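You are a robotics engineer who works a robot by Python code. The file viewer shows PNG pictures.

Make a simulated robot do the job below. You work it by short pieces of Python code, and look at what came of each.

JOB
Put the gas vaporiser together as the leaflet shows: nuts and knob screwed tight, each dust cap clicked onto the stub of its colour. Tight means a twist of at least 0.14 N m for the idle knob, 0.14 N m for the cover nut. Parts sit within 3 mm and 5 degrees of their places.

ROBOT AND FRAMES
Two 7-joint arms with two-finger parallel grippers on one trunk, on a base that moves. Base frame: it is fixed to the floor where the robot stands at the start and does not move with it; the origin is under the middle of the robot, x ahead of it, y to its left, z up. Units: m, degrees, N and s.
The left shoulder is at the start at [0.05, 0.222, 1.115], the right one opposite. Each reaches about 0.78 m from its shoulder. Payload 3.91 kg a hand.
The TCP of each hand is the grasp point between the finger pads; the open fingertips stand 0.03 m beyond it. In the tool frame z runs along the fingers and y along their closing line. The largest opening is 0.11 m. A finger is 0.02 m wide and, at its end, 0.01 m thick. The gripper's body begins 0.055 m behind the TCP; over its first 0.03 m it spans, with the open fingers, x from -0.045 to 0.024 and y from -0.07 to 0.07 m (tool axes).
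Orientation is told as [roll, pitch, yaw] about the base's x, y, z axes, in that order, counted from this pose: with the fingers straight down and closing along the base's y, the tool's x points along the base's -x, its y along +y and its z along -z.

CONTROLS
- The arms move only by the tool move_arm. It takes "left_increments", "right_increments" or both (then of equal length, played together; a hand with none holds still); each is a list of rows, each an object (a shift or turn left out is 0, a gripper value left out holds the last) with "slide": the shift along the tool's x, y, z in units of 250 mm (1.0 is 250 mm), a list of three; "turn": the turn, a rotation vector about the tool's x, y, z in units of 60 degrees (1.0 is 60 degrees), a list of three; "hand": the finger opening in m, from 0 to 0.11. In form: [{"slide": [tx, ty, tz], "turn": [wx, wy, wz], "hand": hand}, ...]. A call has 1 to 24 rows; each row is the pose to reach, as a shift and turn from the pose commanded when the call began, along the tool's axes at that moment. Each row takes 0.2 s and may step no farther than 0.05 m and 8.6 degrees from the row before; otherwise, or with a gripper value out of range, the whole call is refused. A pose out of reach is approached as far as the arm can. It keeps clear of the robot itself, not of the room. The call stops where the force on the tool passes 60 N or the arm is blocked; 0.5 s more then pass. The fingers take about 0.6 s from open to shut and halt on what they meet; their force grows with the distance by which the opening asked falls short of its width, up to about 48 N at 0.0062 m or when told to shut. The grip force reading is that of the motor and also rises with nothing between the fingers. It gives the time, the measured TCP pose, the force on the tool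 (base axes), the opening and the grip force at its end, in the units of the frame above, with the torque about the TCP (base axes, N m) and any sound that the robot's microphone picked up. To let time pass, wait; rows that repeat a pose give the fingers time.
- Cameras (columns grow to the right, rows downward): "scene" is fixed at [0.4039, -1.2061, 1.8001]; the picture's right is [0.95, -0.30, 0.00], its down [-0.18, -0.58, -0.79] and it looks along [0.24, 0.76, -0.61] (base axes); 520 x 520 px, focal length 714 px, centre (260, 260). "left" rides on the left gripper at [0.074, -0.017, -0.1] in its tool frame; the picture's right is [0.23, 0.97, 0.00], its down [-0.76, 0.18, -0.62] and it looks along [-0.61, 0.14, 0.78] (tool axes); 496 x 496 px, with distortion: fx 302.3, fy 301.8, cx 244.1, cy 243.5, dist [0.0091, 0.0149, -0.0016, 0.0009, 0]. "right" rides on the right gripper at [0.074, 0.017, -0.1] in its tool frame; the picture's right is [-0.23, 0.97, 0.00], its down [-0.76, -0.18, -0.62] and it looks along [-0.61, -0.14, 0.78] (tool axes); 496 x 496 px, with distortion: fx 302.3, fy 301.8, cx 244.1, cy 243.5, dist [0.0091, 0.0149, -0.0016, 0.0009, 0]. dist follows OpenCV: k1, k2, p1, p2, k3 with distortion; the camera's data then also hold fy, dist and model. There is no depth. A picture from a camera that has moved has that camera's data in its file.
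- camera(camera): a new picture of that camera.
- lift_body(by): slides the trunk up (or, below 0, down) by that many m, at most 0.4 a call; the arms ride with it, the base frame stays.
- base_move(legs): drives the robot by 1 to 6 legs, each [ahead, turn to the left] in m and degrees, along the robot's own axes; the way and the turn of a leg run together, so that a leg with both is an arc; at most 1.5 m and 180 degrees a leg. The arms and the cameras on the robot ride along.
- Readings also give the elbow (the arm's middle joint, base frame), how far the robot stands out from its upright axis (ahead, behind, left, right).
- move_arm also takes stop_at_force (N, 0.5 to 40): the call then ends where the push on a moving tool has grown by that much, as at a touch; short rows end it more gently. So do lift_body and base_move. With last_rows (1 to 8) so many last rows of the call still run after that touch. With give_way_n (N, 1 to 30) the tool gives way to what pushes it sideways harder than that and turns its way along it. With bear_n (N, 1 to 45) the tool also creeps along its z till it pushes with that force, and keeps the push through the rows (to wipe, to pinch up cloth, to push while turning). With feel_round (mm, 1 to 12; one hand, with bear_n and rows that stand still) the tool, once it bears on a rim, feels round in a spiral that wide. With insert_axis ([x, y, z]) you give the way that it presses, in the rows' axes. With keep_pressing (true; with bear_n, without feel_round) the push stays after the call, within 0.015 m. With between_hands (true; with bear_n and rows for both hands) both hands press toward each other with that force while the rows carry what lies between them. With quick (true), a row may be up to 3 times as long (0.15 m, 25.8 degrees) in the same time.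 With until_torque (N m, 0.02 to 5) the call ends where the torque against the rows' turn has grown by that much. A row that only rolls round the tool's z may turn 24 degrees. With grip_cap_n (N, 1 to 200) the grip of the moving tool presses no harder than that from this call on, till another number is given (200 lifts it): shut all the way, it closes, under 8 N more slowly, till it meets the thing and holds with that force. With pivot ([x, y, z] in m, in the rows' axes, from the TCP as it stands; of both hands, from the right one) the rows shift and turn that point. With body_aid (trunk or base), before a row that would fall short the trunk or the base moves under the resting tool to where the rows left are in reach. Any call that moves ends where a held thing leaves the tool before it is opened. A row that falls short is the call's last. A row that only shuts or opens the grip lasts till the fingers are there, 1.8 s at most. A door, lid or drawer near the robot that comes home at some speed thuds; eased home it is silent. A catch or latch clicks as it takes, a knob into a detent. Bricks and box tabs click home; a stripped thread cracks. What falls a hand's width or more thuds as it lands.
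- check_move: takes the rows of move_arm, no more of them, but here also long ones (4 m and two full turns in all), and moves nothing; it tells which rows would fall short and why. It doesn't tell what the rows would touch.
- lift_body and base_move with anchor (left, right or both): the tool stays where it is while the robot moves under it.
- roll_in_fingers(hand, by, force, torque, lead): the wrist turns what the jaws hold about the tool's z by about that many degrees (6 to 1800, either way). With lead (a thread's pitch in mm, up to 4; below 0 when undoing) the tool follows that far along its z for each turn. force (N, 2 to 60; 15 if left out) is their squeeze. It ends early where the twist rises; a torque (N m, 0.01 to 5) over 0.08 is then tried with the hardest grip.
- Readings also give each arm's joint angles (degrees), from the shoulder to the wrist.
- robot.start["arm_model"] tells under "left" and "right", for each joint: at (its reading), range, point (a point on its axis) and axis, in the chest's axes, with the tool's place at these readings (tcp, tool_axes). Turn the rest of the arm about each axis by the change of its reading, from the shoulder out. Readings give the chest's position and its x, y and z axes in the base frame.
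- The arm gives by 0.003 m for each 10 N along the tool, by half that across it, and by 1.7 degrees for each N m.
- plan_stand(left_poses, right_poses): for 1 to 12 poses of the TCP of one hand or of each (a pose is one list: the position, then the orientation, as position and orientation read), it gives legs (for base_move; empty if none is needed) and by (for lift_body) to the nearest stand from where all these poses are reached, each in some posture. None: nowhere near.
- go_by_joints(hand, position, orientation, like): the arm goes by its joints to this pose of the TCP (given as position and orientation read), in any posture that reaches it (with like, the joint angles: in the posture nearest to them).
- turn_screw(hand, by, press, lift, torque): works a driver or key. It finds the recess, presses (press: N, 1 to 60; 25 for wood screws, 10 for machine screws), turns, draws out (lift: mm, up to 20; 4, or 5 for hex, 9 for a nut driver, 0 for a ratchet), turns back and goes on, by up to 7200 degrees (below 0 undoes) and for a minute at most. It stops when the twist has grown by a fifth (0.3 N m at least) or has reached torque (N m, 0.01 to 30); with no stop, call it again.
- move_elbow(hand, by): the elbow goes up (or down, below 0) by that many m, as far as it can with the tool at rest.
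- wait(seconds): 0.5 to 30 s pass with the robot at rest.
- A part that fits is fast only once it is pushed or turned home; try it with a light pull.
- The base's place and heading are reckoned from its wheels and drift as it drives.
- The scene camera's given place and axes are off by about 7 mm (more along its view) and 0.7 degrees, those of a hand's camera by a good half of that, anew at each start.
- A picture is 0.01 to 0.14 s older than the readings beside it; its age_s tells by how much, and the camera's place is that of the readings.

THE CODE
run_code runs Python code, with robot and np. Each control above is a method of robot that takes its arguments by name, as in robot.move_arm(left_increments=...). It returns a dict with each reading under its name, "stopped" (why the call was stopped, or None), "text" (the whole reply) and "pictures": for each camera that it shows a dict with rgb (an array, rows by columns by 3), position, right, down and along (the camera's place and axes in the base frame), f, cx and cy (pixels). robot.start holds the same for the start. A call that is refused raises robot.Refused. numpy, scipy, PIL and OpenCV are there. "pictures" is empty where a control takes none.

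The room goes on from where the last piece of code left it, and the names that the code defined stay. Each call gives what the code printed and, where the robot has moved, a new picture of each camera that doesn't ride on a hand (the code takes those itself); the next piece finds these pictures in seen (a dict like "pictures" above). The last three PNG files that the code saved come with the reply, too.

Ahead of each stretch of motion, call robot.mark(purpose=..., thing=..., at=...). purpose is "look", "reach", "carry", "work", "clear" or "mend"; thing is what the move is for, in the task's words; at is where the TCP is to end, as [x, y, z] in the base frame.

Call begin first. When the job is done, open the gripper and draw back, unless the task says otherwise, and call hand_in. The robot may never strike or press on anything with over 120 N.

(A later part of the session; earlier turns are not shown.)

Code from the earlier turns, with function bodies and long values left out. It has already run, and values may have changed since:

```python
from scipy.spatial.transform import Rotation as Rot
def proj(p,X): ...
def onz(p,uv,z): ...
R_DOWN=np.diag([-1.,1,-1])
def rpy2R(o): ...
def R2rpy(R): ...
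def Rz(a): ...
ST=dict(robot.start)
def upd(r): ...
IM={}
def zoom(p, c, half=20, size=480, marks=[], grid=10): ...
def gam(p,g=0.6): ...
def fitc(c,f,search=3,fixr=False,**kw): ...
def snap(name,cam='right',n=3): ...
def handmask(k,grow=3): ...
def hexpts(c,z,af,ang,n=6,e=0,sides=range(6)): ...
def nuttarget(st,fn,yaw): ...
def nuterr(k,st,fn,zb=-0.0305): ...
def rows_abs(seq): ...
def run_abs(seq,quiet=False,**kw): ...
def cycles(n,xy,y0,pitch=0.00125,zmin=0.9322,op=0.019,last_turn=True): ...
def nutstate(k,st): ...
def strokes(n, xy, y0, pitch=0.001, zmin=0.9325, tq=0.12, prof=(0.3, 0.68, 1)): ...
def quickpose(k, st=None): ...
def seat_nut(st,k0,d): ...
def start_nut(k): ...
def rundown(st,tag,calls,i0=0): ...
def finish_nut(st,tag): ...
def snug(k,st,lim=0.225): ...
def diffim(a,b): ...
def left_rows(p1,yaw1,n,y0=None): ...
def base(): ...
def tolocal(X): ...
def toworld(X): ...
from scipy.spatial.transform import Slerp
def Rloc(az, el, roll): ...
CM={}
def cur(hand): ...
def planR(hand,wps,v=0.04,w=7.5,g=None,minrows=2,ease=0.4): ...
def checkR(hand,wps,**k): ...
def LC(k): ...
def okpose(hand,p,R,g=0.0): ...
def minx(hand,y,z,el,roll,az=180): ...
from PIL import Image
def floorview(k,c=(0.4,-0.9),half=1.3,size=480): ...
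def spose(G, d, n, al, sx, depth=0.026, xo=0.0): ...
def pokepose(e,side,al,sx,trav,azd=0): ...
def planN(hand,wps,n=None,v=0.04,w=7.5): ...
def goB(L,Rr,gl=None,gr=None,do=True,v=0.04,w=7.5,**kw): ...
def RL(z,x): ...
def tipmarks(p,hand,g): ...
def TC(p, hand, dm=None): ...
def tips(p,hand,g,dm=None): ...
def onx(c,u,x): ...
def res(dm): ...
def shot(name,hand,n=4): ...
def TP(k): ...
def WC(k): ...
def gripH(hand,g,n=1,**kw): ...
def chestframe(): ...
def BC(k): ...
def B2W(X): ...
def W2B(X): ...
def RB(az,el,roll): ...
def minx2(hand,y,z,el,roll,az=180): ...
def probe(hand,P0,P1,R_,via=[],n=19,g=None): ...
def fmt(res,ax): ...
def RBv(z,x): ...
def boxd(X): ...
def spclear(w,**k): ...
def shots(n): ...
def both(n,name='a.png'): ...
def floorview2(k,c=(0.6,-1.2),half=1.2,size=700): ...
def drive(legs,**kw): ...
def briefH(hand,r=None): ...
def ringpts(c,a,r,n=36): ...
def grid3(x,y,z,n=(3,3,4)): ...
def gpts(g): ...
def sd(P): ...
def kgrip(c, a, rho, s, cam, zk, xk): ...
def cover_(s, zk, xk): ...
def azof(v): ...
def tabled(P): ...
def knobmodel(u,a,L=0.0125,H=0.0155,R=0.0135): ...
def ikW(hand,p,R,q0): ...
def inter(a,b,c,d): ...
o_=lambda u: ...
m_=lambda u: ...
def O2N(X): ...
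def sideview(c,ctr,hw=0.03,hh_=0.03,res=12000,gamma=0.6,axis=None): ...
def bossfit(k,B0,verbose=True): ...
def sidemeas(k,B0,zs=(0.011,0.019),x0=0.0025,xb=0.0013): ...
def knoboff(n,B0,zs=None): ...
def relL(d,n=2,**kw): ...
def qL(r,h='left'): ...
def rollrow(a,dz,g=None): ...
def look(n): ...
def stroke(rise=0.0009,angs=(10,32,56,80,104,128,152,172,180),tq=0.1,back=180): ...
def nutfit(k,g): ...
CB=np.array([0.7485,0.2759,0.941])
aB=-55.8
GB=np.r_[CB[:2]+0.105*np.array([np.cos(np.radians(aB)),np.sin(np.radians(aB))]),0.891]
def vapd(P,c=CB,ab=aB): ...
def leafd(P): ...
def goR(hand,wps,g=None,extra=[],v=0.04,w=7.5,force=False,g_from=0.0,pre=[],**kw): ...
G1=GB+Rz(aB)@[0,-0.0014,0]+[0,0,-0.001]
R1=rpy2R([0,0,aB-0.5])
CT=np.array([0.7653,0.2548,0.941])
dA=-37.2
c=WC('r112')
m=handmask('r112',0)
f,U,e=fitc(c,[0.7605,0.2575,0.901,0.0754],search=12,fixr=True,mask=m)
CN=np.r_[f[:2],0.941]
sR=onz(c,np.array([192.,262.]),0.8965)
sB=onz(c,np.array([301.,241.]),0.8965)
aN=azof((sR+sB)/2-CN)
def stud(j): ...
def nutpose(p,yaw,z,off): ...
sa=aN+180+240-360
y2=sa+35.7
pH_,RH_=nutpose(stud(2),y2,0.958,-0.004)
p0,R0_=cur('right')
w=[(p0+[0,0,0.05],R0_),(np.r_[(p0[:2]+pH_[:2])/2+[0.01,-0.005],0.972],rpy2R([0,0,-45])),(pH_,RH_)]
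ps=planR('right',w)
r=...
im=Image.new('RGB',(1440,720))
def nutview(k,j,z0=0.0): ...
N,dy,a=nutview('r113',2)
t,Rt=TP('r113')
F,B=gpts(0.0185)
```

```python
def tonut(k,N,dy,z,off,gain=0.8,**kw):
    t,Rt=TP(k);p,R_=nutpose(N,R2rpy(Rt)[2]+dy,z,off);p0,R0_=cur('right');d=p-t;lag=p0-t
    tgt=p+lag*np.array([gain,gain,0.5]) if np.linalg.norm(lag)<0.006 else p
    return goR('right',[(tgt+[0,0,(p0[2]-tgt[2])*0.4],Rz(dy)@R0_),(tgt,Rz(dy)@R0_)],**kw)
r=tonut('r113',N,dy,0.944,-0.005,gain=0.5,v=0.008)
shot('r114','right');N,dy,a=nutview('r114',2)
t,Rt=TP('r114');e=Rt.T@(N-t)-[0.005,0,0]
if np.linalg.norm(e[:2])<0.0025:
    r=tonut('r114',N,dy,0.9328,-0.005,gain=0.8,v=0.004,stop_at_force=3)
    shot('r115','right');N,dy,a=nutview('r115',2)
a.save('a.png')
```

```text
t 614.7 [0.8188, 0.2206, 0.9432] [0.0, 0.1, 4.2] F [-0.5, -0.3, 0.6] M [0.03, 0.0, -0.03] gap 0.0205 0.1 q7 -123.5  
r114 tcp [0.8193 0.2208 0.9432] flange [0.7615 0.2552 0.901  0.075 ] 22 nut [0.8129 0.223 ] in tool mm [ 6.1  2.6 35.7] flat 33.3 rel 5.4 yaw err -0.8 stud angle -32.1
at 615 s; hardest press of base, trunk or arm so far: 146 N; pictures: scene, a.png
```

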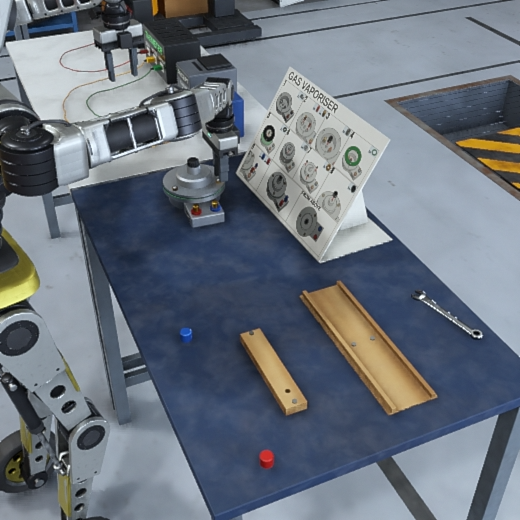

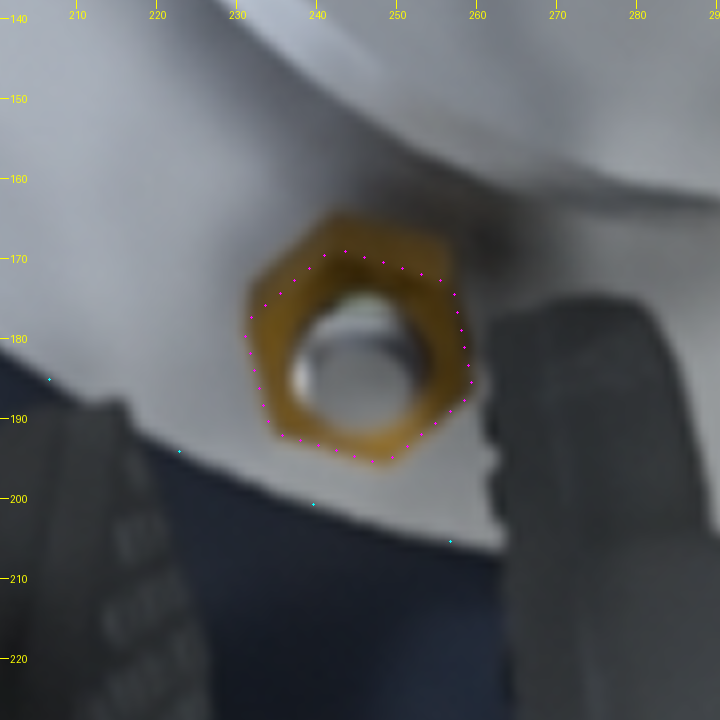

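```python
def tonut(k,N,dy,z,off,gain=0.9,**kw):
    t,Rt=TP(k);p,R_=nutpose(N,R2rpy(Rt)[2]+dy,z,off);CM['right']=(t,Rt);tgt=t+(p-t)*[gain,gain,1]
    return goR('right',[(tgt+[0,0,(t[2]-tgt[2])*0.7],Rz(dy)@Rt),(tgt,Rz(dy)@Rt)],**kw)
r=tonut('r114',N,dy,0.9328,-0.005,v=0.004,stop_at_force=3)
shot('r115','right');N,dy,a=nutview('r115',2);a.save('a.png')
```

```text
t 616.2 [0.8197, 0.2232, 0.934] [-0.1, 0.0, 3.7] F [-0.1, -1.1, 0.3] M [-0.01, 0.02, 0.0] gap 0.0205 0.1 q7 -123.4  
r115 tcp [0.8194 0.2231 0.9338] flange [0.7633 0.2557 0.901  0.0757] 19 nut [0.8154 0.2232] in tool mm [ 4.   0.3 26.3] flat 33.2 rel 5.2 yaw err -0.4 stud angle -32.0
at 616 s; hardest press of base, trunk or arm so far: 146 N; pictures: scene, a.png
```

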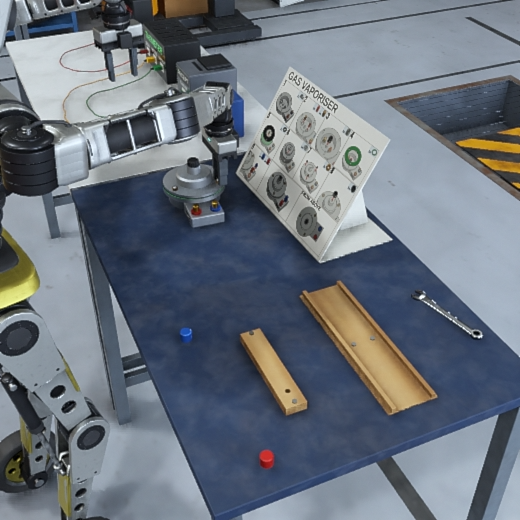

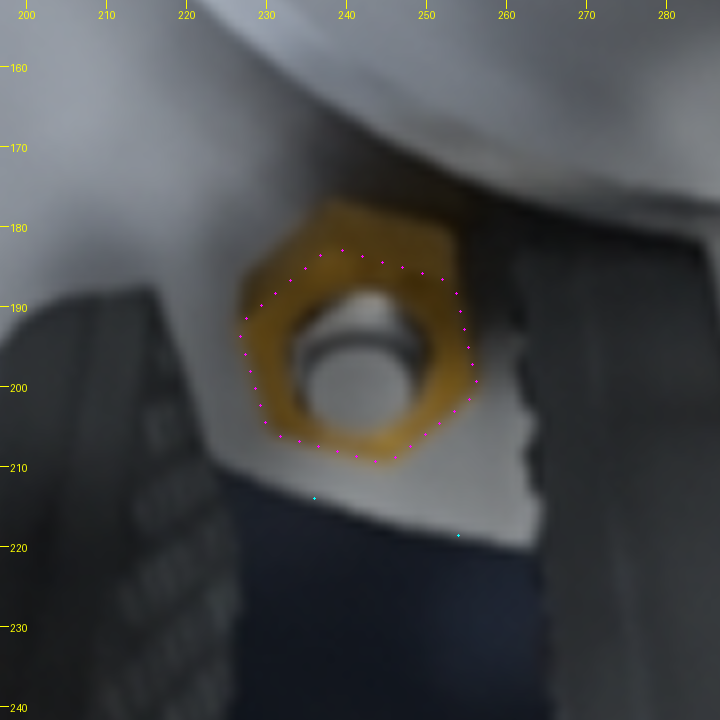

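```python
def pivrows(angs,px):
    rows=[]
    for a in angs:
        d=np.array([px,0,0])-Rz(a)@[px,0,0]+[0,0,0.00125*a/360];rows.append({'slide':list(map(float,d/0.25)),'turn':[0.,0.,float(a/60)]})
    return rows
def turnR(angs,px,**kw):
    r=upd(robot.move_arm(right_increments=pivrows(angs,px),**kw));CM.pop('right',None);qL(r,'right');return r
r=upd(robot.move_arm(right_increments=[{'hand':0.0}],grip_cap_n=45));qL(r,'right')
robot.mark(purpose='mend',thing='cover nut, turned by the jolt',at=list(map(float,np.r_[N[:2],0.9325])))
if 0.011<ST['right_finger_gap']<0.014 and np.linalg.norm(ST['right_wrist_force'])<6:
    r=turnR([1,3,6,9,12,15,18,20,22],0.0044,until_torque=0.15)
shot('r116','right');N,dy,a=nutview('r116',2);a.save('a.png')
```

```text
t 616.7 [0.8195, 0.2236, 0.934] [0.0, 0.1, 3.7] F [0.9, 0.9, -0.4] M [-0.02, -0.02, -0.02] gap 0.0119 47.6 q7 -123.4  ['left_mean force: [-0.02, 0.04, 0.24]', 'right_mean force: [0.18, 0.18, 0.21]']
t 617.6 [0.8194, 0.2235, 0.934] [0.2, 0.0, 3.2] F [1.2, 1.2, -0.5] M [0.0, 0.11, -0.05] gap 0.0119 47.7 q7 -122.8 stopped in row 3 (right hand): the torque grew by the amount asked; the commanded pose is  
r116 tcp [0.8197 0.2238 0.9334] flange [0.7637 0.2561 0.901  0.0756] 19 nut [0.8157 0.2234] in tool mm [ 3.9 -0.3 25.9] flat 34.8 rel 6.9 yaw err 1.6 stud angle -32.2
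at 618 s; hardest press of base, trunk or arm so far: 146 N; pictures: scene, a.png
```

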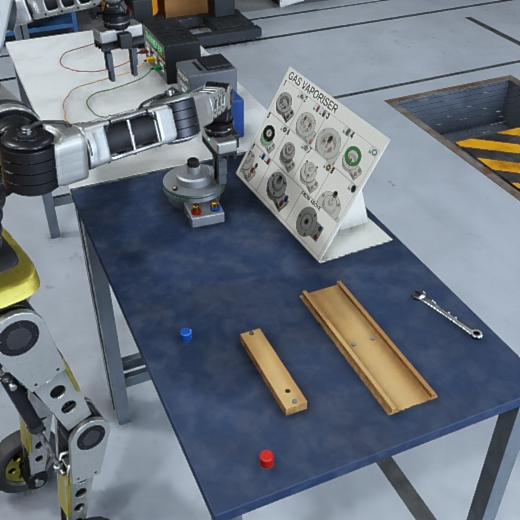

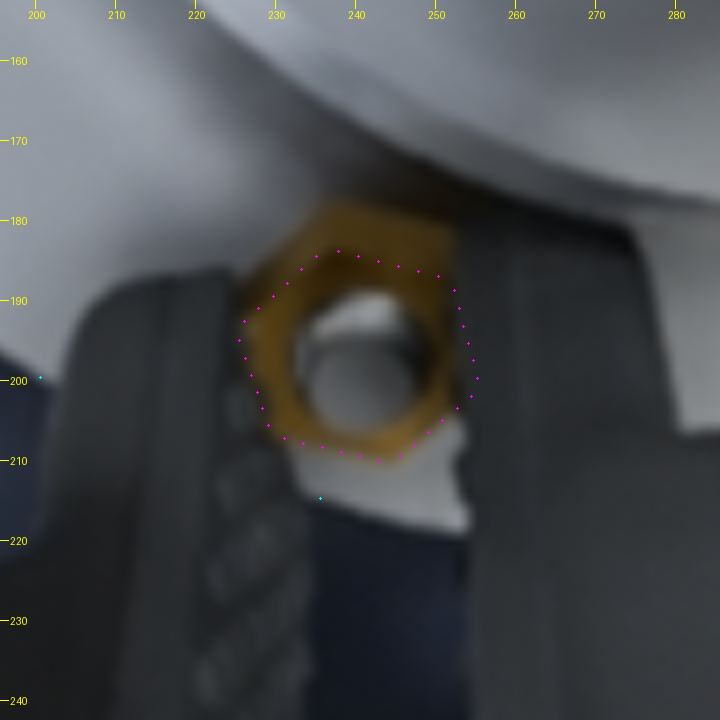

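```python
def prove(px,first=4,lim=0.2):
    for i in range(4):
        s=first if i==0 else 2
        r=turnR([s/2,s],px)
        if r['stopped'] or ST['right_moment'][2]>=lim: break
    return r
r=prove(0.0044)
shot('r117','right');N,dy,a=nutview('r117',2);a.save('a.png')
```

```text
t 618.2 [0.8185, 0.2244, 0.9323] [0.1, 0.0, 0.1] F [0.0, -1.1, 0.5] M [0.0, 0.01, 0.41] gap 0.012 48.0 q7 -119.5  
r117 tcp [0.8188 0.2244 0.9325] flange [0.763  0.2568 0.901  0.0751] 19 nut [0.8145 0.2242] in tool mm [ 4.3 -0.2 25. ] flat 36.1 rel 8.5 yaw err 6.0 stud angle -32.4
at 618 s; hardest press of base, trunk or arm so far: 146 N; pictures: scene, a.png
```

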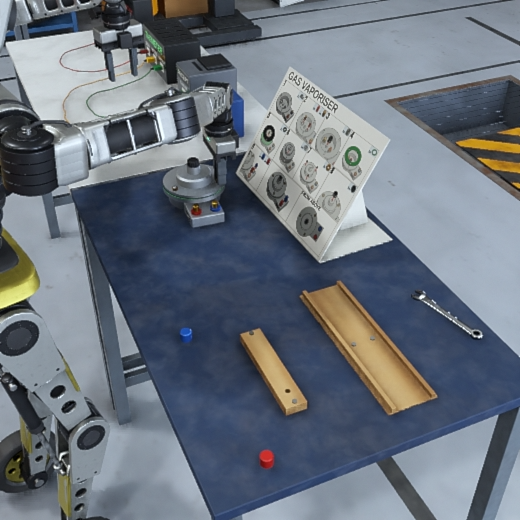

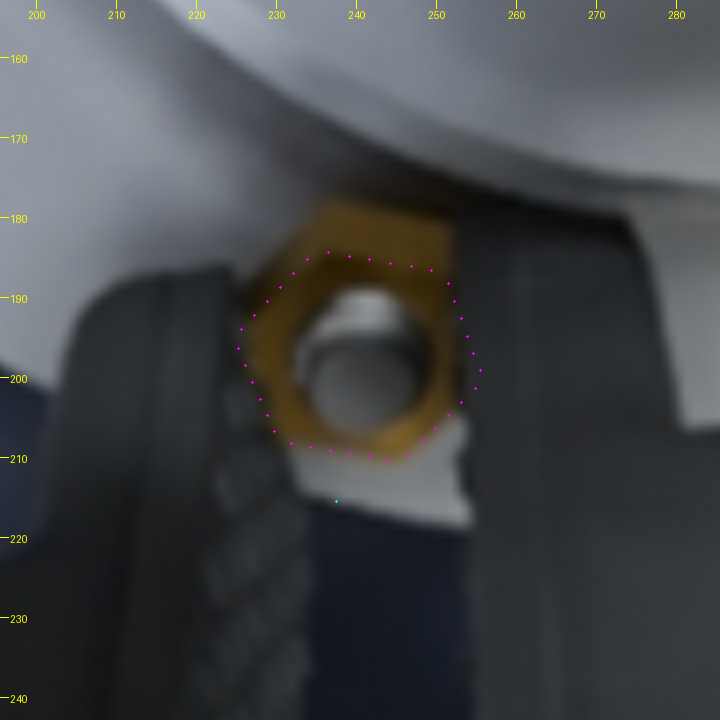

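```python
CN=np.array([0.7627,0.256,0.941]);aN=-92.2
def gonut(j,yaw):
    CM.pop('right',None);p0,R0_=cur('right');y0=R2rpy(R0_)[2];pH_,RH_=nutpose(stud(j),yaw,0.947,0)
    mid=(p0+pH_)/2;v=mid-CN;v[2]=0;mid=CN+v/np.linalg.norm(v)*0.052;mid[2]=0.992
    w=[(p0+[0,0,0.032],R0_),(mid,rpy2R([0,0,(y0+yaw)/2])),(pH_+[0,0,0.02],RH_),(pH_,RH_)]
    F,B=gpts(0.02);FB=np.r_[F,B*[1,-1,1]];a=np.array([(vapd(p+FB@R.T,CN,aN),leafd(p+FB@R.T)) for p,R in planR('right',w,v=0.025)]);print(a.T)
    robot.mark(purpose='mend',thing='cover nut, turned by the jolt',at=list(map(float,np.r_[stud(j)[:2],0.9325])))
    if a[2:,0].min()>0.004 and a[:,1].min()>0.02: return goR('right',w,v=0.025,pre=[0.0195])
r=gonut(0,aN+180-180-4.5)
shot('r118','right');N,dy,a=nutview('r118',0);a.save('a.png')
```

```text
[[0.0014 0.0068 0.0163 0.0227 0.0274 0.0214 0.0142 0.0125 0.0148 0.0149 0.0124 0.0161 0.0243 0.0214 0.0165 0.0083 0.0055]
 [0.0727 0.0785 0.0746 0.0697 0.0655 0.0623 0.0603 0.0596 0.0605 0.0655 0.0741 0.085  0.0966 0.1014 0.1014 0.0974 0.0945]]
NOT MOVED 17 right hand would fall short: row 10, 11, 12, 13, 14, 15, 16, 17 (row 10: joint 2 at its end (1 is at the shoulder); short by 0.01 m and 7.0 degrees; no clear posture reaches the last pose from here; it does with the base 0.1 m ahead and 0.0 to the left; it does with the tool turned by [30.0, -4.0, 0.0] degrees about the base axes; with body_aid the robot looks for a place from which the rows are in reach)
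r118 tcp [0.8188 0.2244 0.9325] flange [0.763  0.2568 0.901  0.075 ] 19 nut [0.7635 0.3182] in tool mm [55.2 93.9 25.2] flat 50.6 rel 21.0 yaw err 20.5 stud angle 89.6
at 618 s; hardest press of base, trunk or arm so far: 146 N; pictures: scene, a.png
```

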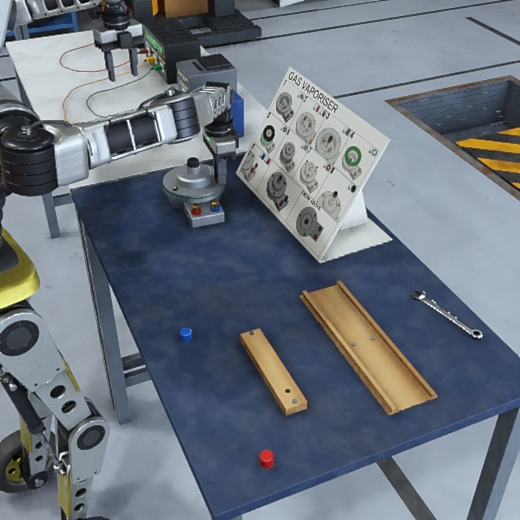

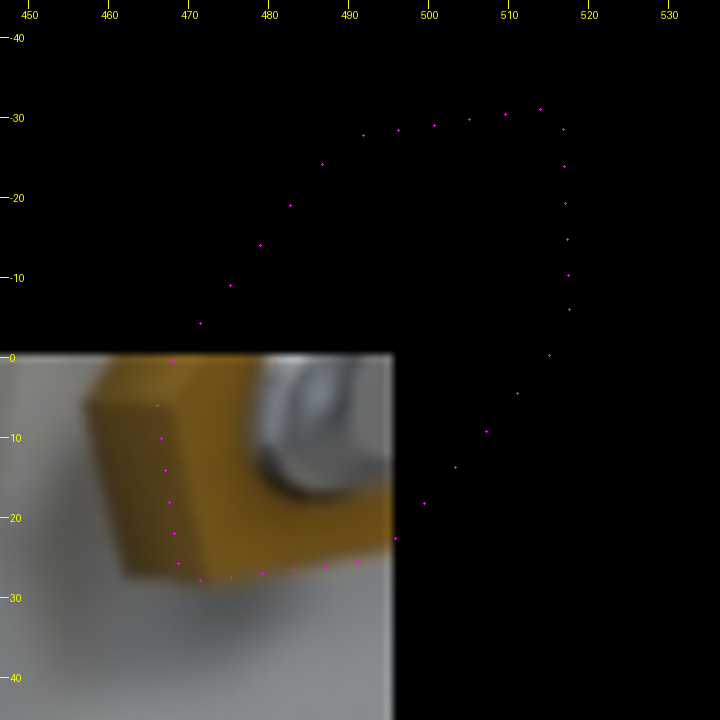

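```python
def gonut(j,yaw):
    CM.pop('right',None);p0,R0_=cur('right');y0=R2rpy(R0_)[2];pH_,RH_=nutpose(stud(j),yaw,0.947,0)
    mid=(p0+pH_)/2;v=mid-CN;v[2]=0;mid=CN+v/np.linalg.norm(v)*0.06;mid[2]=0.975
    w=[(p0+[0,0,0.032],R0_),(mid,rpy2R([0,0,(y0+yaw)/2])),(pH_+[0,0,0.02],RH_),(pH_,RH_)]
    F,B=gpts(0.02);FB=np.r_[F,B*[1,-1,1]];a=np.array([(vapd(p+FB@R.T,CN,aN),leafd(p+FB@R.T)) for p,R in planR('right',w,v=0.025)]);print(a.T)
    robot.mark(purpose='mend',thing='cover nut, turned by the jolt',at=list(map(float,np.r_[stud(j)[:2],0.9325])))
    if a[2:,0].min()>0.004 and a[:,1].min()>0.02: return goR('right',w,v=0.025,pre=[0.0195])
r=gonut(1,aN+300-180+6)
if r:
    shot('r118','right');N,dy,a=nutview('r118',1);a.save('a.png')
```

```text
[[0.0014 0.0055 0.0138 0.013  0.0165 0.0154 0.0169 0.0153 0.008  0.0055]
 [0.0725 0.078  0.0976 0.1205 0.1373 0.1523 0.1651 0.1742 0.1702 0.1674]]
t 621.1 [0.7071, 0.2269, 0.9488] [0.0, 0.1, 33.1] F [0.1, 0.3, -0.4] M [0.01, 0.01, 0.02] gap 0.0192 0.1 q7 -124.5  
r118 tcp [0.7069 0.2275 0.9482] flange [0.7613 0.2559 0.901  0.075 ] 23 nut [0.7058 0.2264] in tool mm [ 1.4 -0.3 40.7] flat 2.9 rel 34.9 yaw err -0.1 stud angle -152.0
at 621 s; hardest press of base, trunk or arm so far: 146 N; pictures: scene, a.png
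```

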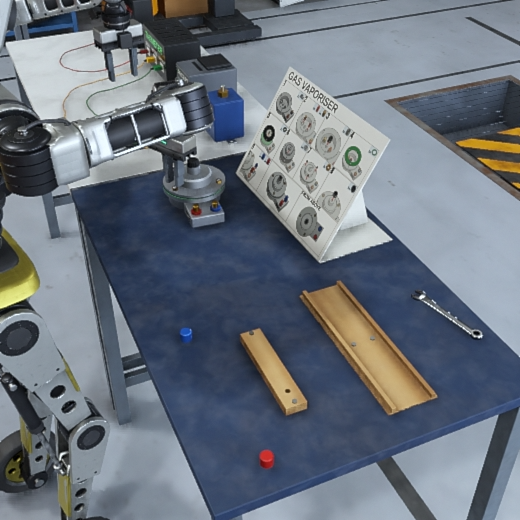

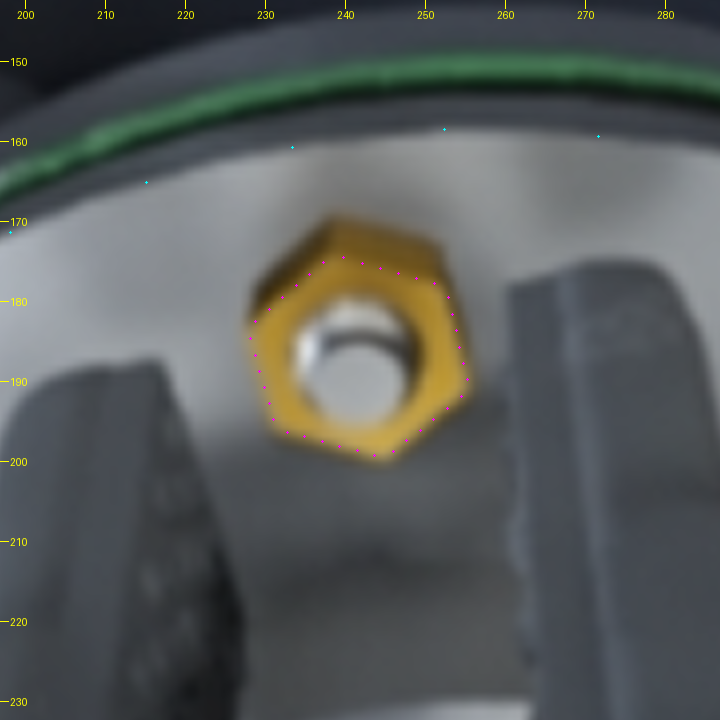

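```python
r=tonut('r118',N,dy,0.9328,0.0,v=0.005,stop_at_force=3)
shot('r119','right');N,dy,a=nutview('r119',1);t,Rt=TP('r119');e=Rt.T@(N-t)
if abs(e[1])<0.0012 and abs(e[0])<0.003 and e[2]<0.0272:
    r=upd(robot.move_arm(right_increments=[{'hand':0.0}]));qL(r,'right')
    if 0.011<ST['right_finger_gap']<0.014 and np.linalg.norm(ST['right_wrist_force'])<7: r=prove(e[0],first=2.5)
shot('r120','right');N,dy,b=nutview('r120',1)
im=Image.new('RGB',(1440,720));im.paste(a,(0,0));im.paste(b,(720,0));im.save('a.png')
```

```text
t 622.5 [0.7084, 0.227, 0.9331] [0.0, 0.1, 33.0] F [0.9, 0.2, 0.1] M [0.01, -0.01, -0.01] gap 0.0192 0.1 q7 -124.8  
r119 tcp [0.7086 0.2268 0.9327] flange [0.7628 0.2556 0.901  0.0754] 20 nut [0.7072 0.2261] in tool mm [ 1.6  0.1 25.2] flat 3.4 rel 35.4 yaw err 0.4 stud angle -152.0
t 623.1 [0.7079, 0.227, 0.933] [-0.1, 0.1, 33.0] F [0.5, -0.3, 0.2] M [-0.05, -0.09, 0.03] gap 0.012 48.0 q7 -124.6  ['left_mean force: [-0.12, -0.08, -0.26]', 'right_mean force: [0.36, -0.23, -0.2]']
t 623.8 [0.7079, 0.2269, 0.933] [-0.1, -0.1, 30.9] F [0.9, -0.6, 0.5] M [0.04, -0.03, 0.39] gap 0.0121 47.8 q7 -122.5  
r120 tcp [0.708  0.2266 0.9329] flange [0.7632 0.2556 0.901  0.0756] 21 nut [0.7074 0.2258] in tool mm [ 1.  -0.4 25.4] flat 5.0 rel 36.9 yaw err 4.1 stud angle -151.9
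at 624 s; hardest press of base, trunk or arm so far: 146 N; pictures: scene, a.png
```

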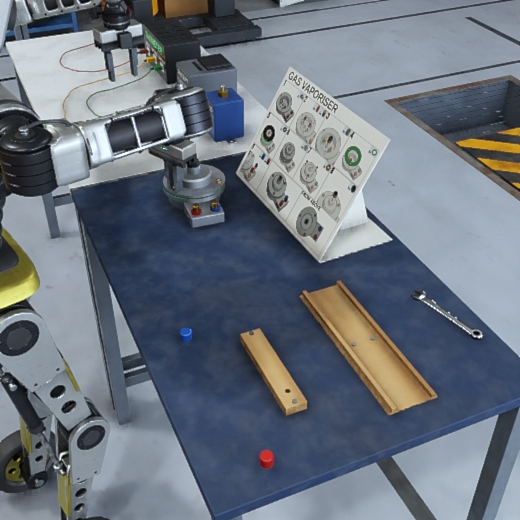

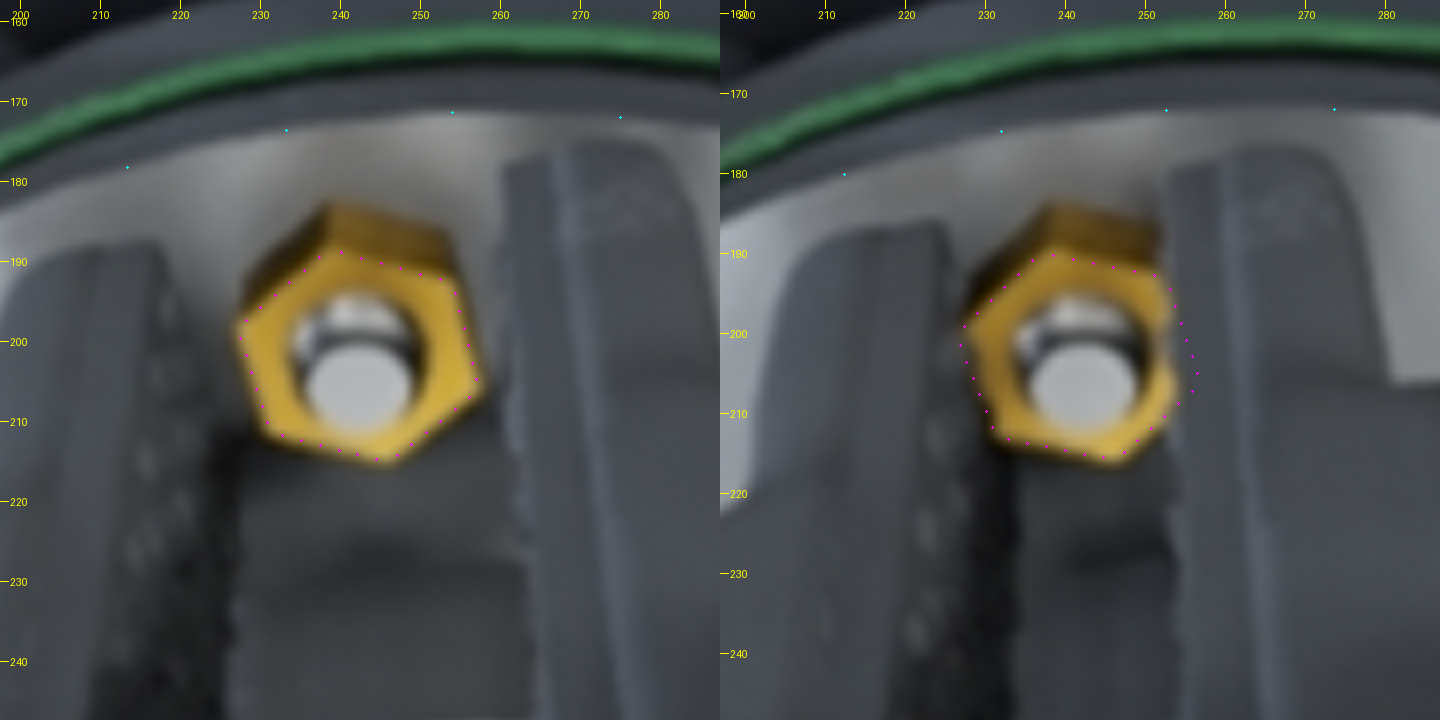

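```python
CAPB=np.array([0.6132,-0.2238,0.867]);CAPR=np.array([0.6609,-0.5419,0.867])
robot.mark(purpose='mend',thing='cover nut, turned by the jolt',at=list(map(float,np.r_[stud(0)[:2],0.9325])))
r=upd(robot.move_arm(right_increments=[{'hand':0.02}]));CM.clear()
p0,R0_=cur('right');pH_,RH_=nutpose(stud(0),aN-4.5,0.948,0)
Rw=[(p0+[-0.004,-0.003,0.025],R0_),(np.array([0.65,0.03,0.965]),rpy2R([0,0,5])),(np.r_[CAPB[:2],0.915],rpy2R([0,0,-20]))]
Lw=[(pH_+[-0.012,0.03,0.05],rpy2R([0,0,-93])),(pH_,RH_)]
F,B=gpts(0.04);FB=np.r_[F,B*[1,-1,1]];a=np.array([vapd(p+FB@R.T,CN,aN) for p,R in planR('right',Rw)]);print(a)
F,B=gpts(0.021);FB=np.r_[F,B];b=np.array([vapd(p+FB@R.T,CN,aN) for p,R in planR('left',Lw)]);print(b)
if a[1:].min()>0.004 and b.min()>0.004: r=goB(Lw,Rw,gl=0.02,gr=0.04)
def nutview(k,j):
    c=WC(k);t,Rt=TP(k);m=handmask(k,0) if IM[k]['cam']=='right' else None
    f,U,e=fitc(c,[CN[0],CN[1],0.901,0.0754],search=6,mask=m)
    xy_,fa=nutfit(k,np.r_[f[:2],0]+(stud(j)-CN));N=np.r_[xy_,0.9075];yaw=R2rpy(Rt)[2]
    dy=(fa-90-yaw+30)%60-30;sa_=azof(xy_-f[:2])
    print(k,'tcp',t,'flange',f,len(U),'nut',xy_,'in tool mm',(Rt.T@(N-t)*1000).round(1),'flat %.1f rel %.1f yaw err %.1f stud angle %.1f'%(fa,(fa-sa_)%60,dy,sa_))
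    return N,dy,zoom(IM[k],proj(c,N),45,720,marks=[proj(c,hexpts(N,0.9075,0.0131,fa)),U])
shots(121);N,dy,a=nutview('l121',0)
im=Image.new('RGB',(1440,720));im.paste(a,(0,0));im.paste(zoom(IM['r121'],(243,185),60,720,marks=[proj(WC('r121'),ringpts(CAPB,[0,0,1],0.011))]),(720,0));im.save('a.png')
```

```text
[0.0124 0.0187 0.0301 0.0508 0.0649 0.082  0.085  0.084  0.0805 0.0749 0.0675 0.0586 0.0484 0.0396 0.035 ]
[0.2177 0.2103 0.1829 0.1476 0.1123 0.078  0.043  0.0156 0.0067]
15 every row is in reach
t 627.8 left body [0.5343 0.1051 0.9483] pos [0.7666, 0.3156, 0.9483] [0.1, 0.0, -96.6] F [0.0, -0.3, 0.0] gap 0.0221 0.0 q [78.7, 19.9, -89.5, 68.0, 81.4, -82.8, -65.1] chest [0.2865, 0.0587, 1.2317]
t 627.8 right body [ 0.2297 -0.3668  0.9165] pos [0.6135, -0.2248, 0.9165] [0.1, -0.1, -20.1] F [-0.7, -0.1, 0.3] gap 0.0402 0.0 q [92.4, 100.8, -123.9, 134.3, -113.5, 68.3, -104.7] chest [0.2865, 0.0587, 1.2317]
   None ["left joints allow a turn about the tool's z of: [100.0, -240.0]", "right joints allow a turn about the tool's z of: [280.0, -60.0]", 'hardest press of base, trunk or arm so far: 146 N', 'stops so far: 2']
l121 tcp [0.7669 0.3155 0.9489] flange [0.7626 0.2545 0.901  0.0758] 31 nut [0.7631 0.3171] in tool mm [ 1.1 -4.1 41.4] flat 55.8 rel 26.3 yaw err 2.4 stud angle 89.5
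at 628 s; hardest press of base, trunk or arm so far: 146 N; pictures: scene, a.png
```

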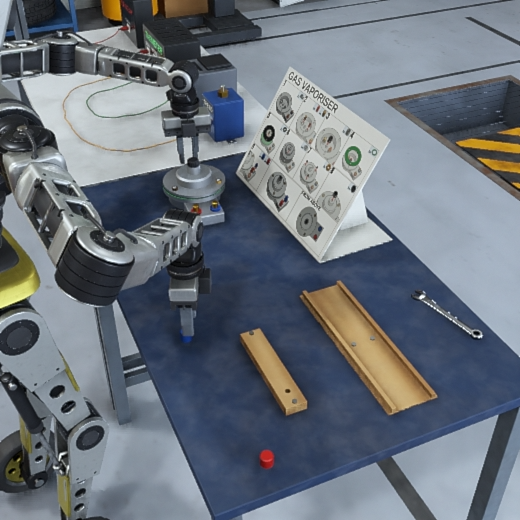

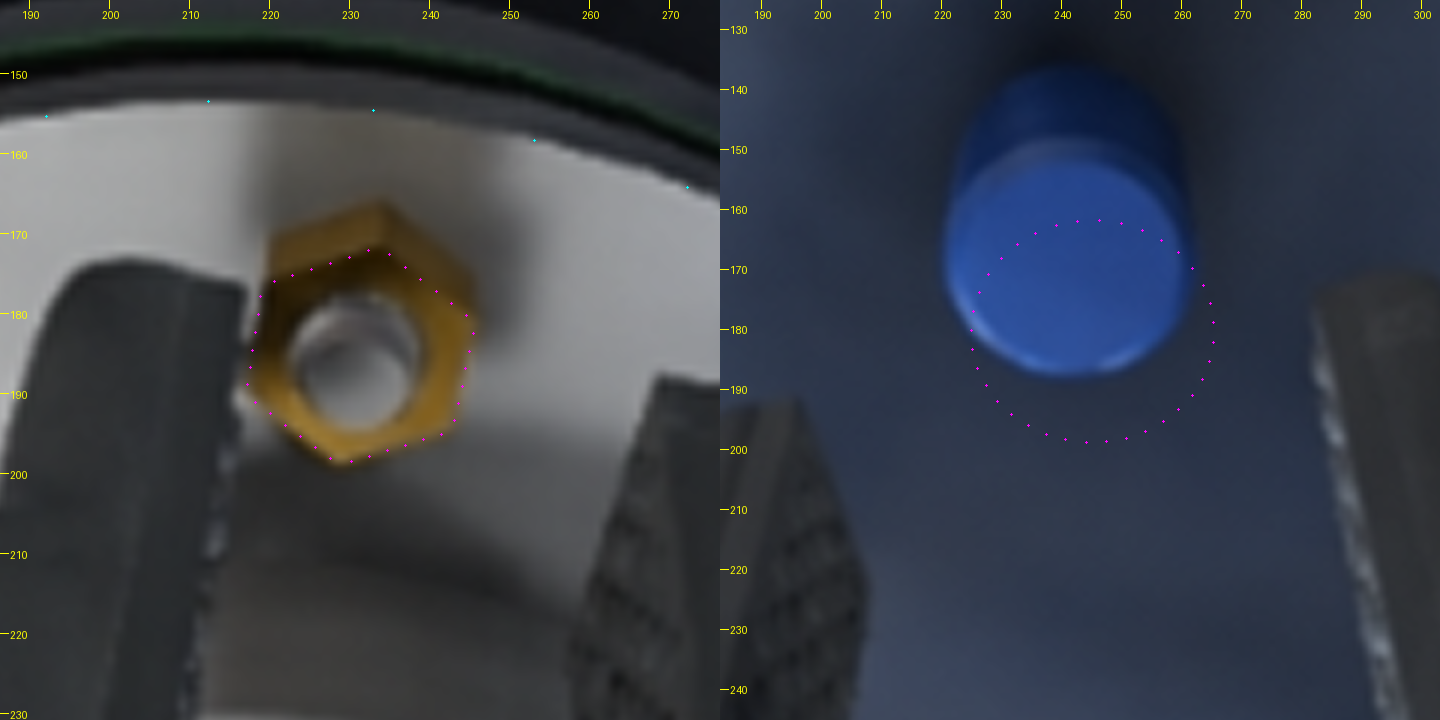

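```python
def tonut(k,N,dy,z,off,gain=0.9,**kw):
    h=IM[k]['cam'];t,Rt=TP(k);p,R_=nutpose(N,R2rpy(Rt)[2]+dy,z,off);CM[h]=(t,Rt);tgt=t+(p-t)*[gain,gain,1]
    return goR(h,[(tgt+[0,0,(t[2]-tgt[2])*0.7],Rz(dy)@Rt),(tgt,Rz(dy)@Rt)],**kw)
r=tonut('l121',N,dy-0.6,0.9335,0.0,v=0.004,stop_at_force=3)
shot('l122','left');N,dy,a=nutview('l122',0);t,Rt=TP('l122');e=Rt.T@(N-t)
if abs(e[1])<0.0012 and abs(e[0])<0.003 and e[2]<0.0275:
    r=upd(robot.move_arm(left_increments=[{'hand':0.0}],grip_cap_n=45));qL(r)
    if 0.011<ST['left_finger_gap']<0.014 and np.linalg.norm(ST['left_wrist_force'])<7:
        for i in range(4):
            r=upd(robot.move_arm(left_increments=pivrows([1,2],e[0])));qL(r)
            if r['stopped'] or ST['left_moment'][2]>=0.2: break
shot('l123','left');N,dy,b=nutview('l123',0)
im=Image.new('RGB',(1440,720));im.paste(a,(0,0));im.paste(b,(720,0));im.save('a.png')
```

```text
t 629.3 [0.7629, 0.3199, 0.932] [0.0, 0.0, -95.2] F [0.3, -0.8, 0.1] M [-0.05, 0.01, 0.01] gap 0.0221 0.0 q7 -63.7  
l122 tcp [0.7619 0.3184 0.9326] flange [0.7618 0.2557 0.901  0.0753] 27 nut [0.7622 0.318 ] in tool mm [-0.4  0.3 25.1] flat 55.7 rel 26.1 yaw err 0.9 stud angle 89.6
t 629.9 [0.7631, 0.3199, 0.9319] [0.2, -0.1, -94.8] F [1.8, 0.0, 0.5] M [-0.02, 0.03, -0.03] gap 0.0122 48.0 q7 -63.3  ['left_mean force: [0.51, 0.4, -0.22]', 'right_mean force: [0.18, 0.31, -0.35]']
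t 630.6 [0.7632, 0.3201, 0.9319] [0.1, -0.2, -96.3] F [1.0, 0.6, -0.4] M [0.02, 0.02, 0.41] gap 0.0123 48.0 q7 -64.9  
l123 tcp [0.7632 0.319  0.9325] flange [0.7627 0.256  0.901  0.0754] 27 nut [0.7631 0.3183] in tool mm [-0.7 -0.1 25. ] flat 55.6 rel 25.9 yaw err 1.9 stud angle 89.6
at 631 s; hardest press of base, trunk or arm so far: 146 N; pictures: scene, a.png
```

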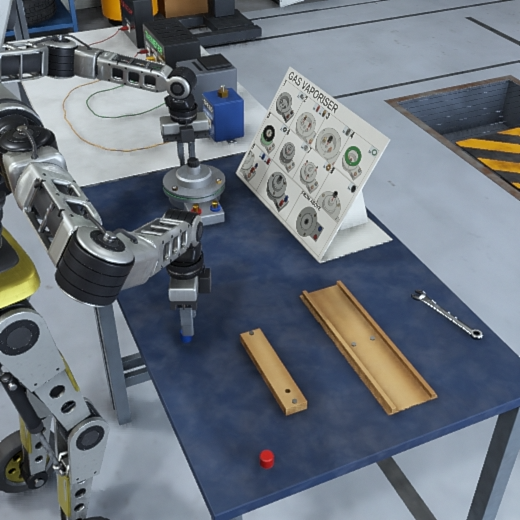

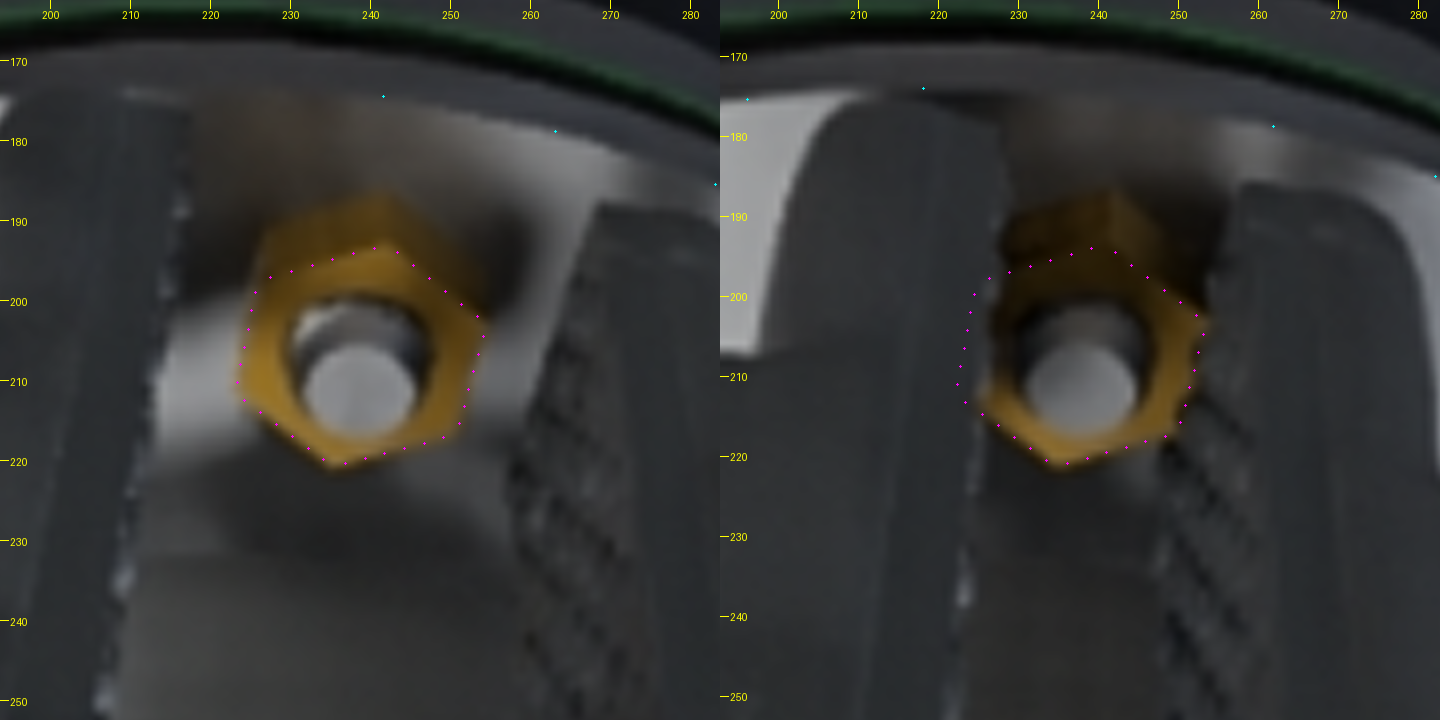

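```python
def capfit(k,g,zt=0.8668,zb=0.8495):
    c=WC(k);t,Rt=TP(k);m=handmask(k,0);a0=azof(np.array(g)-c['position'])
    f,U,e=fitc(c,[g[0],g[1],zt-0.0008,0.0108],search=3,mask=m,arc=(a0-100,a0+100))
    f2,U2,e2=fitc(c,[f[0],f[1],zb,0.011],search=3,fixr=True,mask=m,arc=(a0+115,a0+245),thr=2)
    print(k,'tcp',t,'top',f,len(U),round(e,2),'in tool',(Rt.T@(f[:3]-t)*1000).round(2),'foot',f2[:2],len(U2))
    return f,zoom(gam(IM[k],0.8),proj(c,f[:3]),45,720,marks=[U,U2])
g=onz(WC('r121'),np.array([241.,169.]),0.8668);f,a=capfit('r121',g);a.save('a.png')
RV=Rz(-20)@Rot.from_euler('y',-45,degrees=True).as_matrix()@R_DOWN;pV=np.array([0.625,0.218,0.912])
CM.pop('left',None);p0,R0_=cur('left')
w=[(p0+[-0.003,0.003,0.035],R0_),(np.array([0.66,0.30,0.965]),Slerp([0,1],Rot.from_matrix([R0_,RV]))(0.55).as_matrix()),(pV,RV)]
ps=planR('left',w);b=[]
for i,(p,R) in enumerate(ps):
    F,B=gpts(0.06 if i>=0.4*len(ps) else 0.021);b.append(vapd(p+np.r_[F,B]@R.T,CN,aN))
b=np.array(b);print(b)
robot.mark(purpose='clear',thing='cover nut',at=list(map(float,pV)))
if b[1:].min()>0.008: r=goR('left',w,g=0.06,g_from=0.4,pre=[0.02])
shots(124);both(124,'b.png')
```

```text
r121 tcp [ 0.6131 -0.2252  0.9159] top [ 0.6065 -0.2218  0.866   0.0111] 45 0.11 in tool [ 7.45  0.84 49.9 ] foot [ 0.606  -0.2213] 48
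[0.0047 0.0172 0.0166 0.017  0.0192 0.024  0.0293 0.0357 0.0405 0.0386 0.0329 0.0258 0.0191 0.0191 0.0215]
t 634.5 [0.6233, 0.2172, 0.9151] [0.0, -45.1, -20.7] F [-0.3, 0.1, 0.6] M [0.01, 0.0, -0.01] gap 0.0601 0.0 q7 52.1
at 634 s; hardest press of base, trunk or arm so far: 146 N; pictures: scene, a.png, b.png
```

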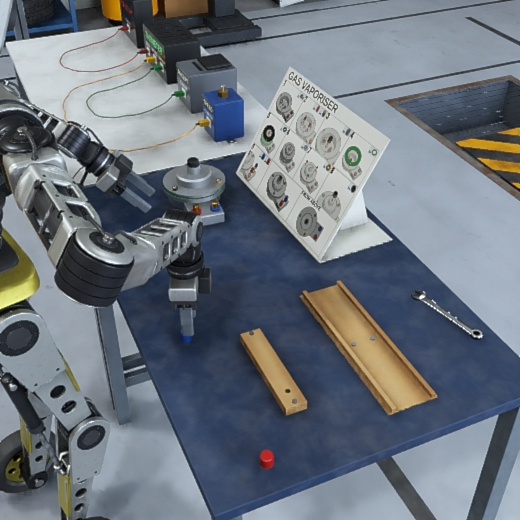

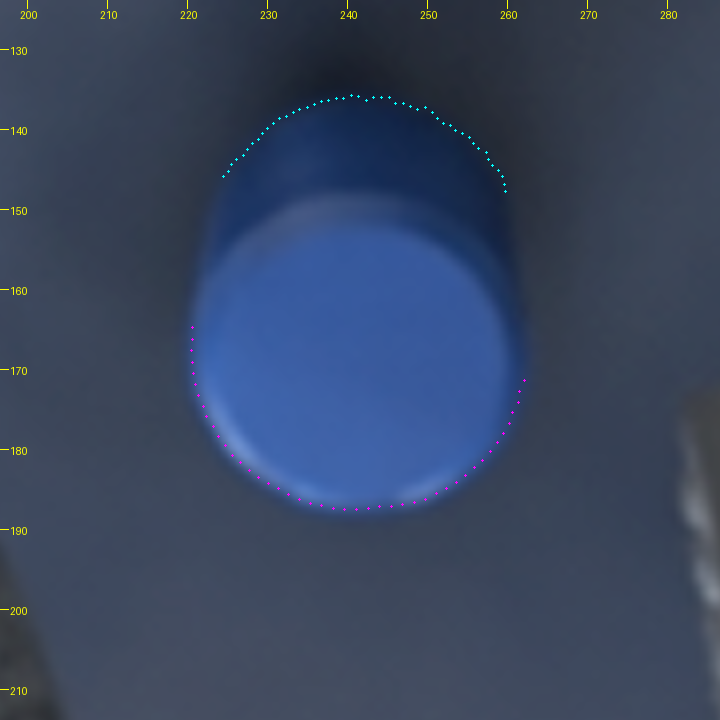

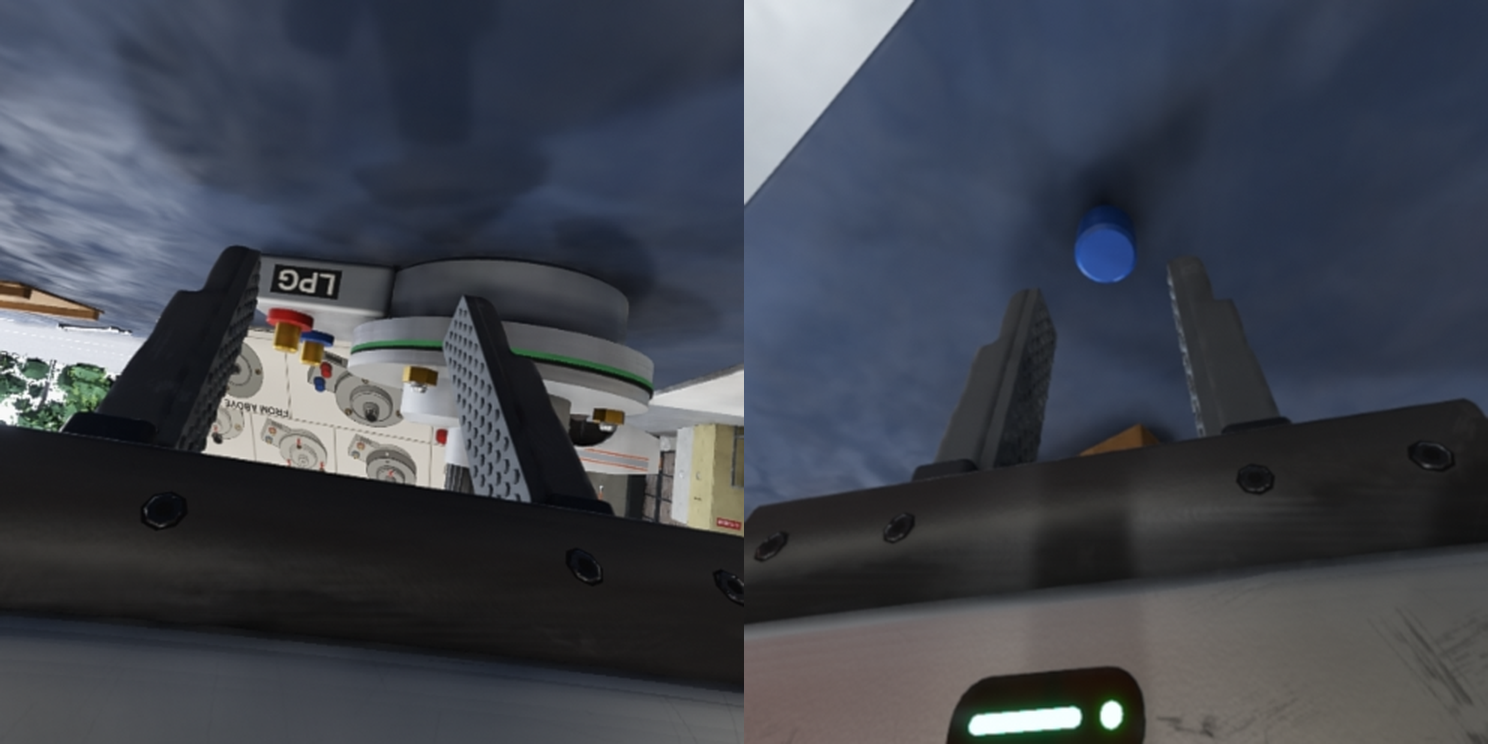

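```python
def pickcap(k,f,thing,n):
    t,Rt=TP(k);CM['right']=(t,Rt);Rv=rpy2R([0,0,R2rpy(Rt)[2]]);tgt=np.r_[t[:2]+(f[:2]-t[:2])*0.95,0.8845]
    robot.mark(purpose='reach',thing=thing,at=list(map(float,tgt)))
    r=goR('right',[(tgt+[0,0,0.015],Rv),(tgt,Rv)],g=0.032,v=0.014)
    shot('r%da'%n,'right');f,a=capfit('r%da'%n,f);t,Rt=TP('r%da'%n);e=Rt.T@(f[:3]-t)
    if r and not r['stopped'] and abs(e[0])<0.003 and abs(e[1])<0.003:
        r=upd(robot.move_arm(right_increments=[{'hand':0.0}],grip_cap_n=30));qL(r,'right')
        shot('r%db'%n,'right');b=zoom(gam(IM['r%db'%n],0.8),(243,205),45,720);im=Image.new('RGB',(1440,720));im.paste(a,(0,0));im.paste(b,(720,0));im.save('b.png')
        return 0.019<ST['right_finger_gap']<0.024
    a.save('b.png');return False
def carrycap(S,thing,vias):
    p0,R0_=cur('right');y0=R2rpy(R0_)[2];pE=np.r_[S[:2],0.937]
    robot.mark(purpose='carry',thing=thing,at=list(map(float,np.r_[S[:2],0.917])))
    w=[(p0+[0.002,0.004,0.022],R0_)]+[(np.array(v[:3]),rpy2R([0,0,y0+(-110-y0)*v[3]])) for v in vias]+[(pE+[-0.005,-0.025,0.012],rpy2R([0,0,-108])),(pE,rpy2R([0,0,-110]))]
    F,B=gpts(0.022);FB=np.r_[F,B*[1,-1,1],ringpts(np.array([0,0,0.035]),[0,0,1],0.011)];a=np.array([vapd(p+FB@R.T,CN,aN) for p,R in planR('right',w)]);print(a)
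    return goR('right',w)
f,a=capfit('r124',f)
if pickcap('r124',f,'blue dust cap',125): r=carrycap(sB,'blue dust cap',[(0.69,-0.05,0.945,0.5)])
shot('r126','right',6);shot('l126','left',8)
im=Image.new('RGB',(1440,720));im.paste(sideview(WC('l126'),sB)[0],(0,0));im.paste(zoom(IM['r126'],(243,190),55,720),(720,0));im.save('a.png')
```

```text
Traceback (most recent call last):
  File "code204", line 17, in <module>
    f,a=capfit('r124',f)
        ~~~~~~^^^^^^^^^^
  File "code203", line 2, in capfit
    c=WC(k);t,Rt=TP(k);m=handmask(k,0);a0=azof(np.array(g)-c['position'])
                                               ~~~~~~~~~~~^~~~~~~~~~~~~~
ValueError: operands could not be broadcast together with shapes (4,) (3,)
at 634 s; hardest press of base, trunk or arm so far: 146 N; pictures: none, as the robot has not moved
```

```python
_capfit=capfit
def capfit(k,g,**kw): return _capfit(k,np.array(g)[:3],**kw)
f,a=capfit('r124',f)
if pickcap('r124',f,'blue dust cap',125): r=carrycap(sB,'blue dust cap',[(0.69,-0.05,0.945,0.5)])
shot('r126','right',6);shot('l126','left',8)
im=Image.new('RGB',(1440,720));im.paste(sideview(WC('l126'),sB)[0],(0,0));im.paste(zoom(IM['r126'],(243,190),55,720),(720,0));im.save('a.png')
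```

```text
r124 tcp [ 0.613  -0.2248  0.916 ] top [ 0.6065 -0.2218  0.866   0.0112] 43 0.08 in tool [ 7.23  0.54 50.01] foot [ 0.606  -0.2215] 48
t 635.5 [0.6076, -0.2204, 0.8826] [0.0, -0.1, -20.1] F [-0.3, 0.2, -0.1] M [-0.02, 0.03, -0.01] gap 0.0324 0.1 q7 -99.7  
r125a tcp [ 0.6073 -0.2206  0.8829] top [ 0.6085 -0.2221  0.866   0.0097] 42 0.31 in tool [-1.61 -0.99 16.88] foot [ 0.6067 -0.2209] 48
t 636.4 [0.6071, -0.2202, 0.8827] [-0.1, 0.3, -20.2] F [0.0, -0.2, 0.1] M [0.01, -0.01, 0.0] gap 0.0203 28.5 q7 -100.0  ['left_mean force: [-0.17, -0.22, 0.0]', 'right_mean force: [-0.01, 0.0, -0.06]']
[0.0148 0.0293 0.0395 0.0472 0.0529 0.0568 0.0592 0.0605 0.0616 0.0625 0.0632 0.0508 0.0222 0.0099 0.002 ]
t 639.9 [0.7812, 0.149, 0.9356] [-0.5, 0.2, -109.8] F [-0.4, 1.1, -0.8] M [0.0, 0.01, 0.0] gap 0.0203 28.3 q7 5.5
at 640 s; hardest press of base, trunk or arm so far: 146 N; pictures: scene, b.png, a.png
```

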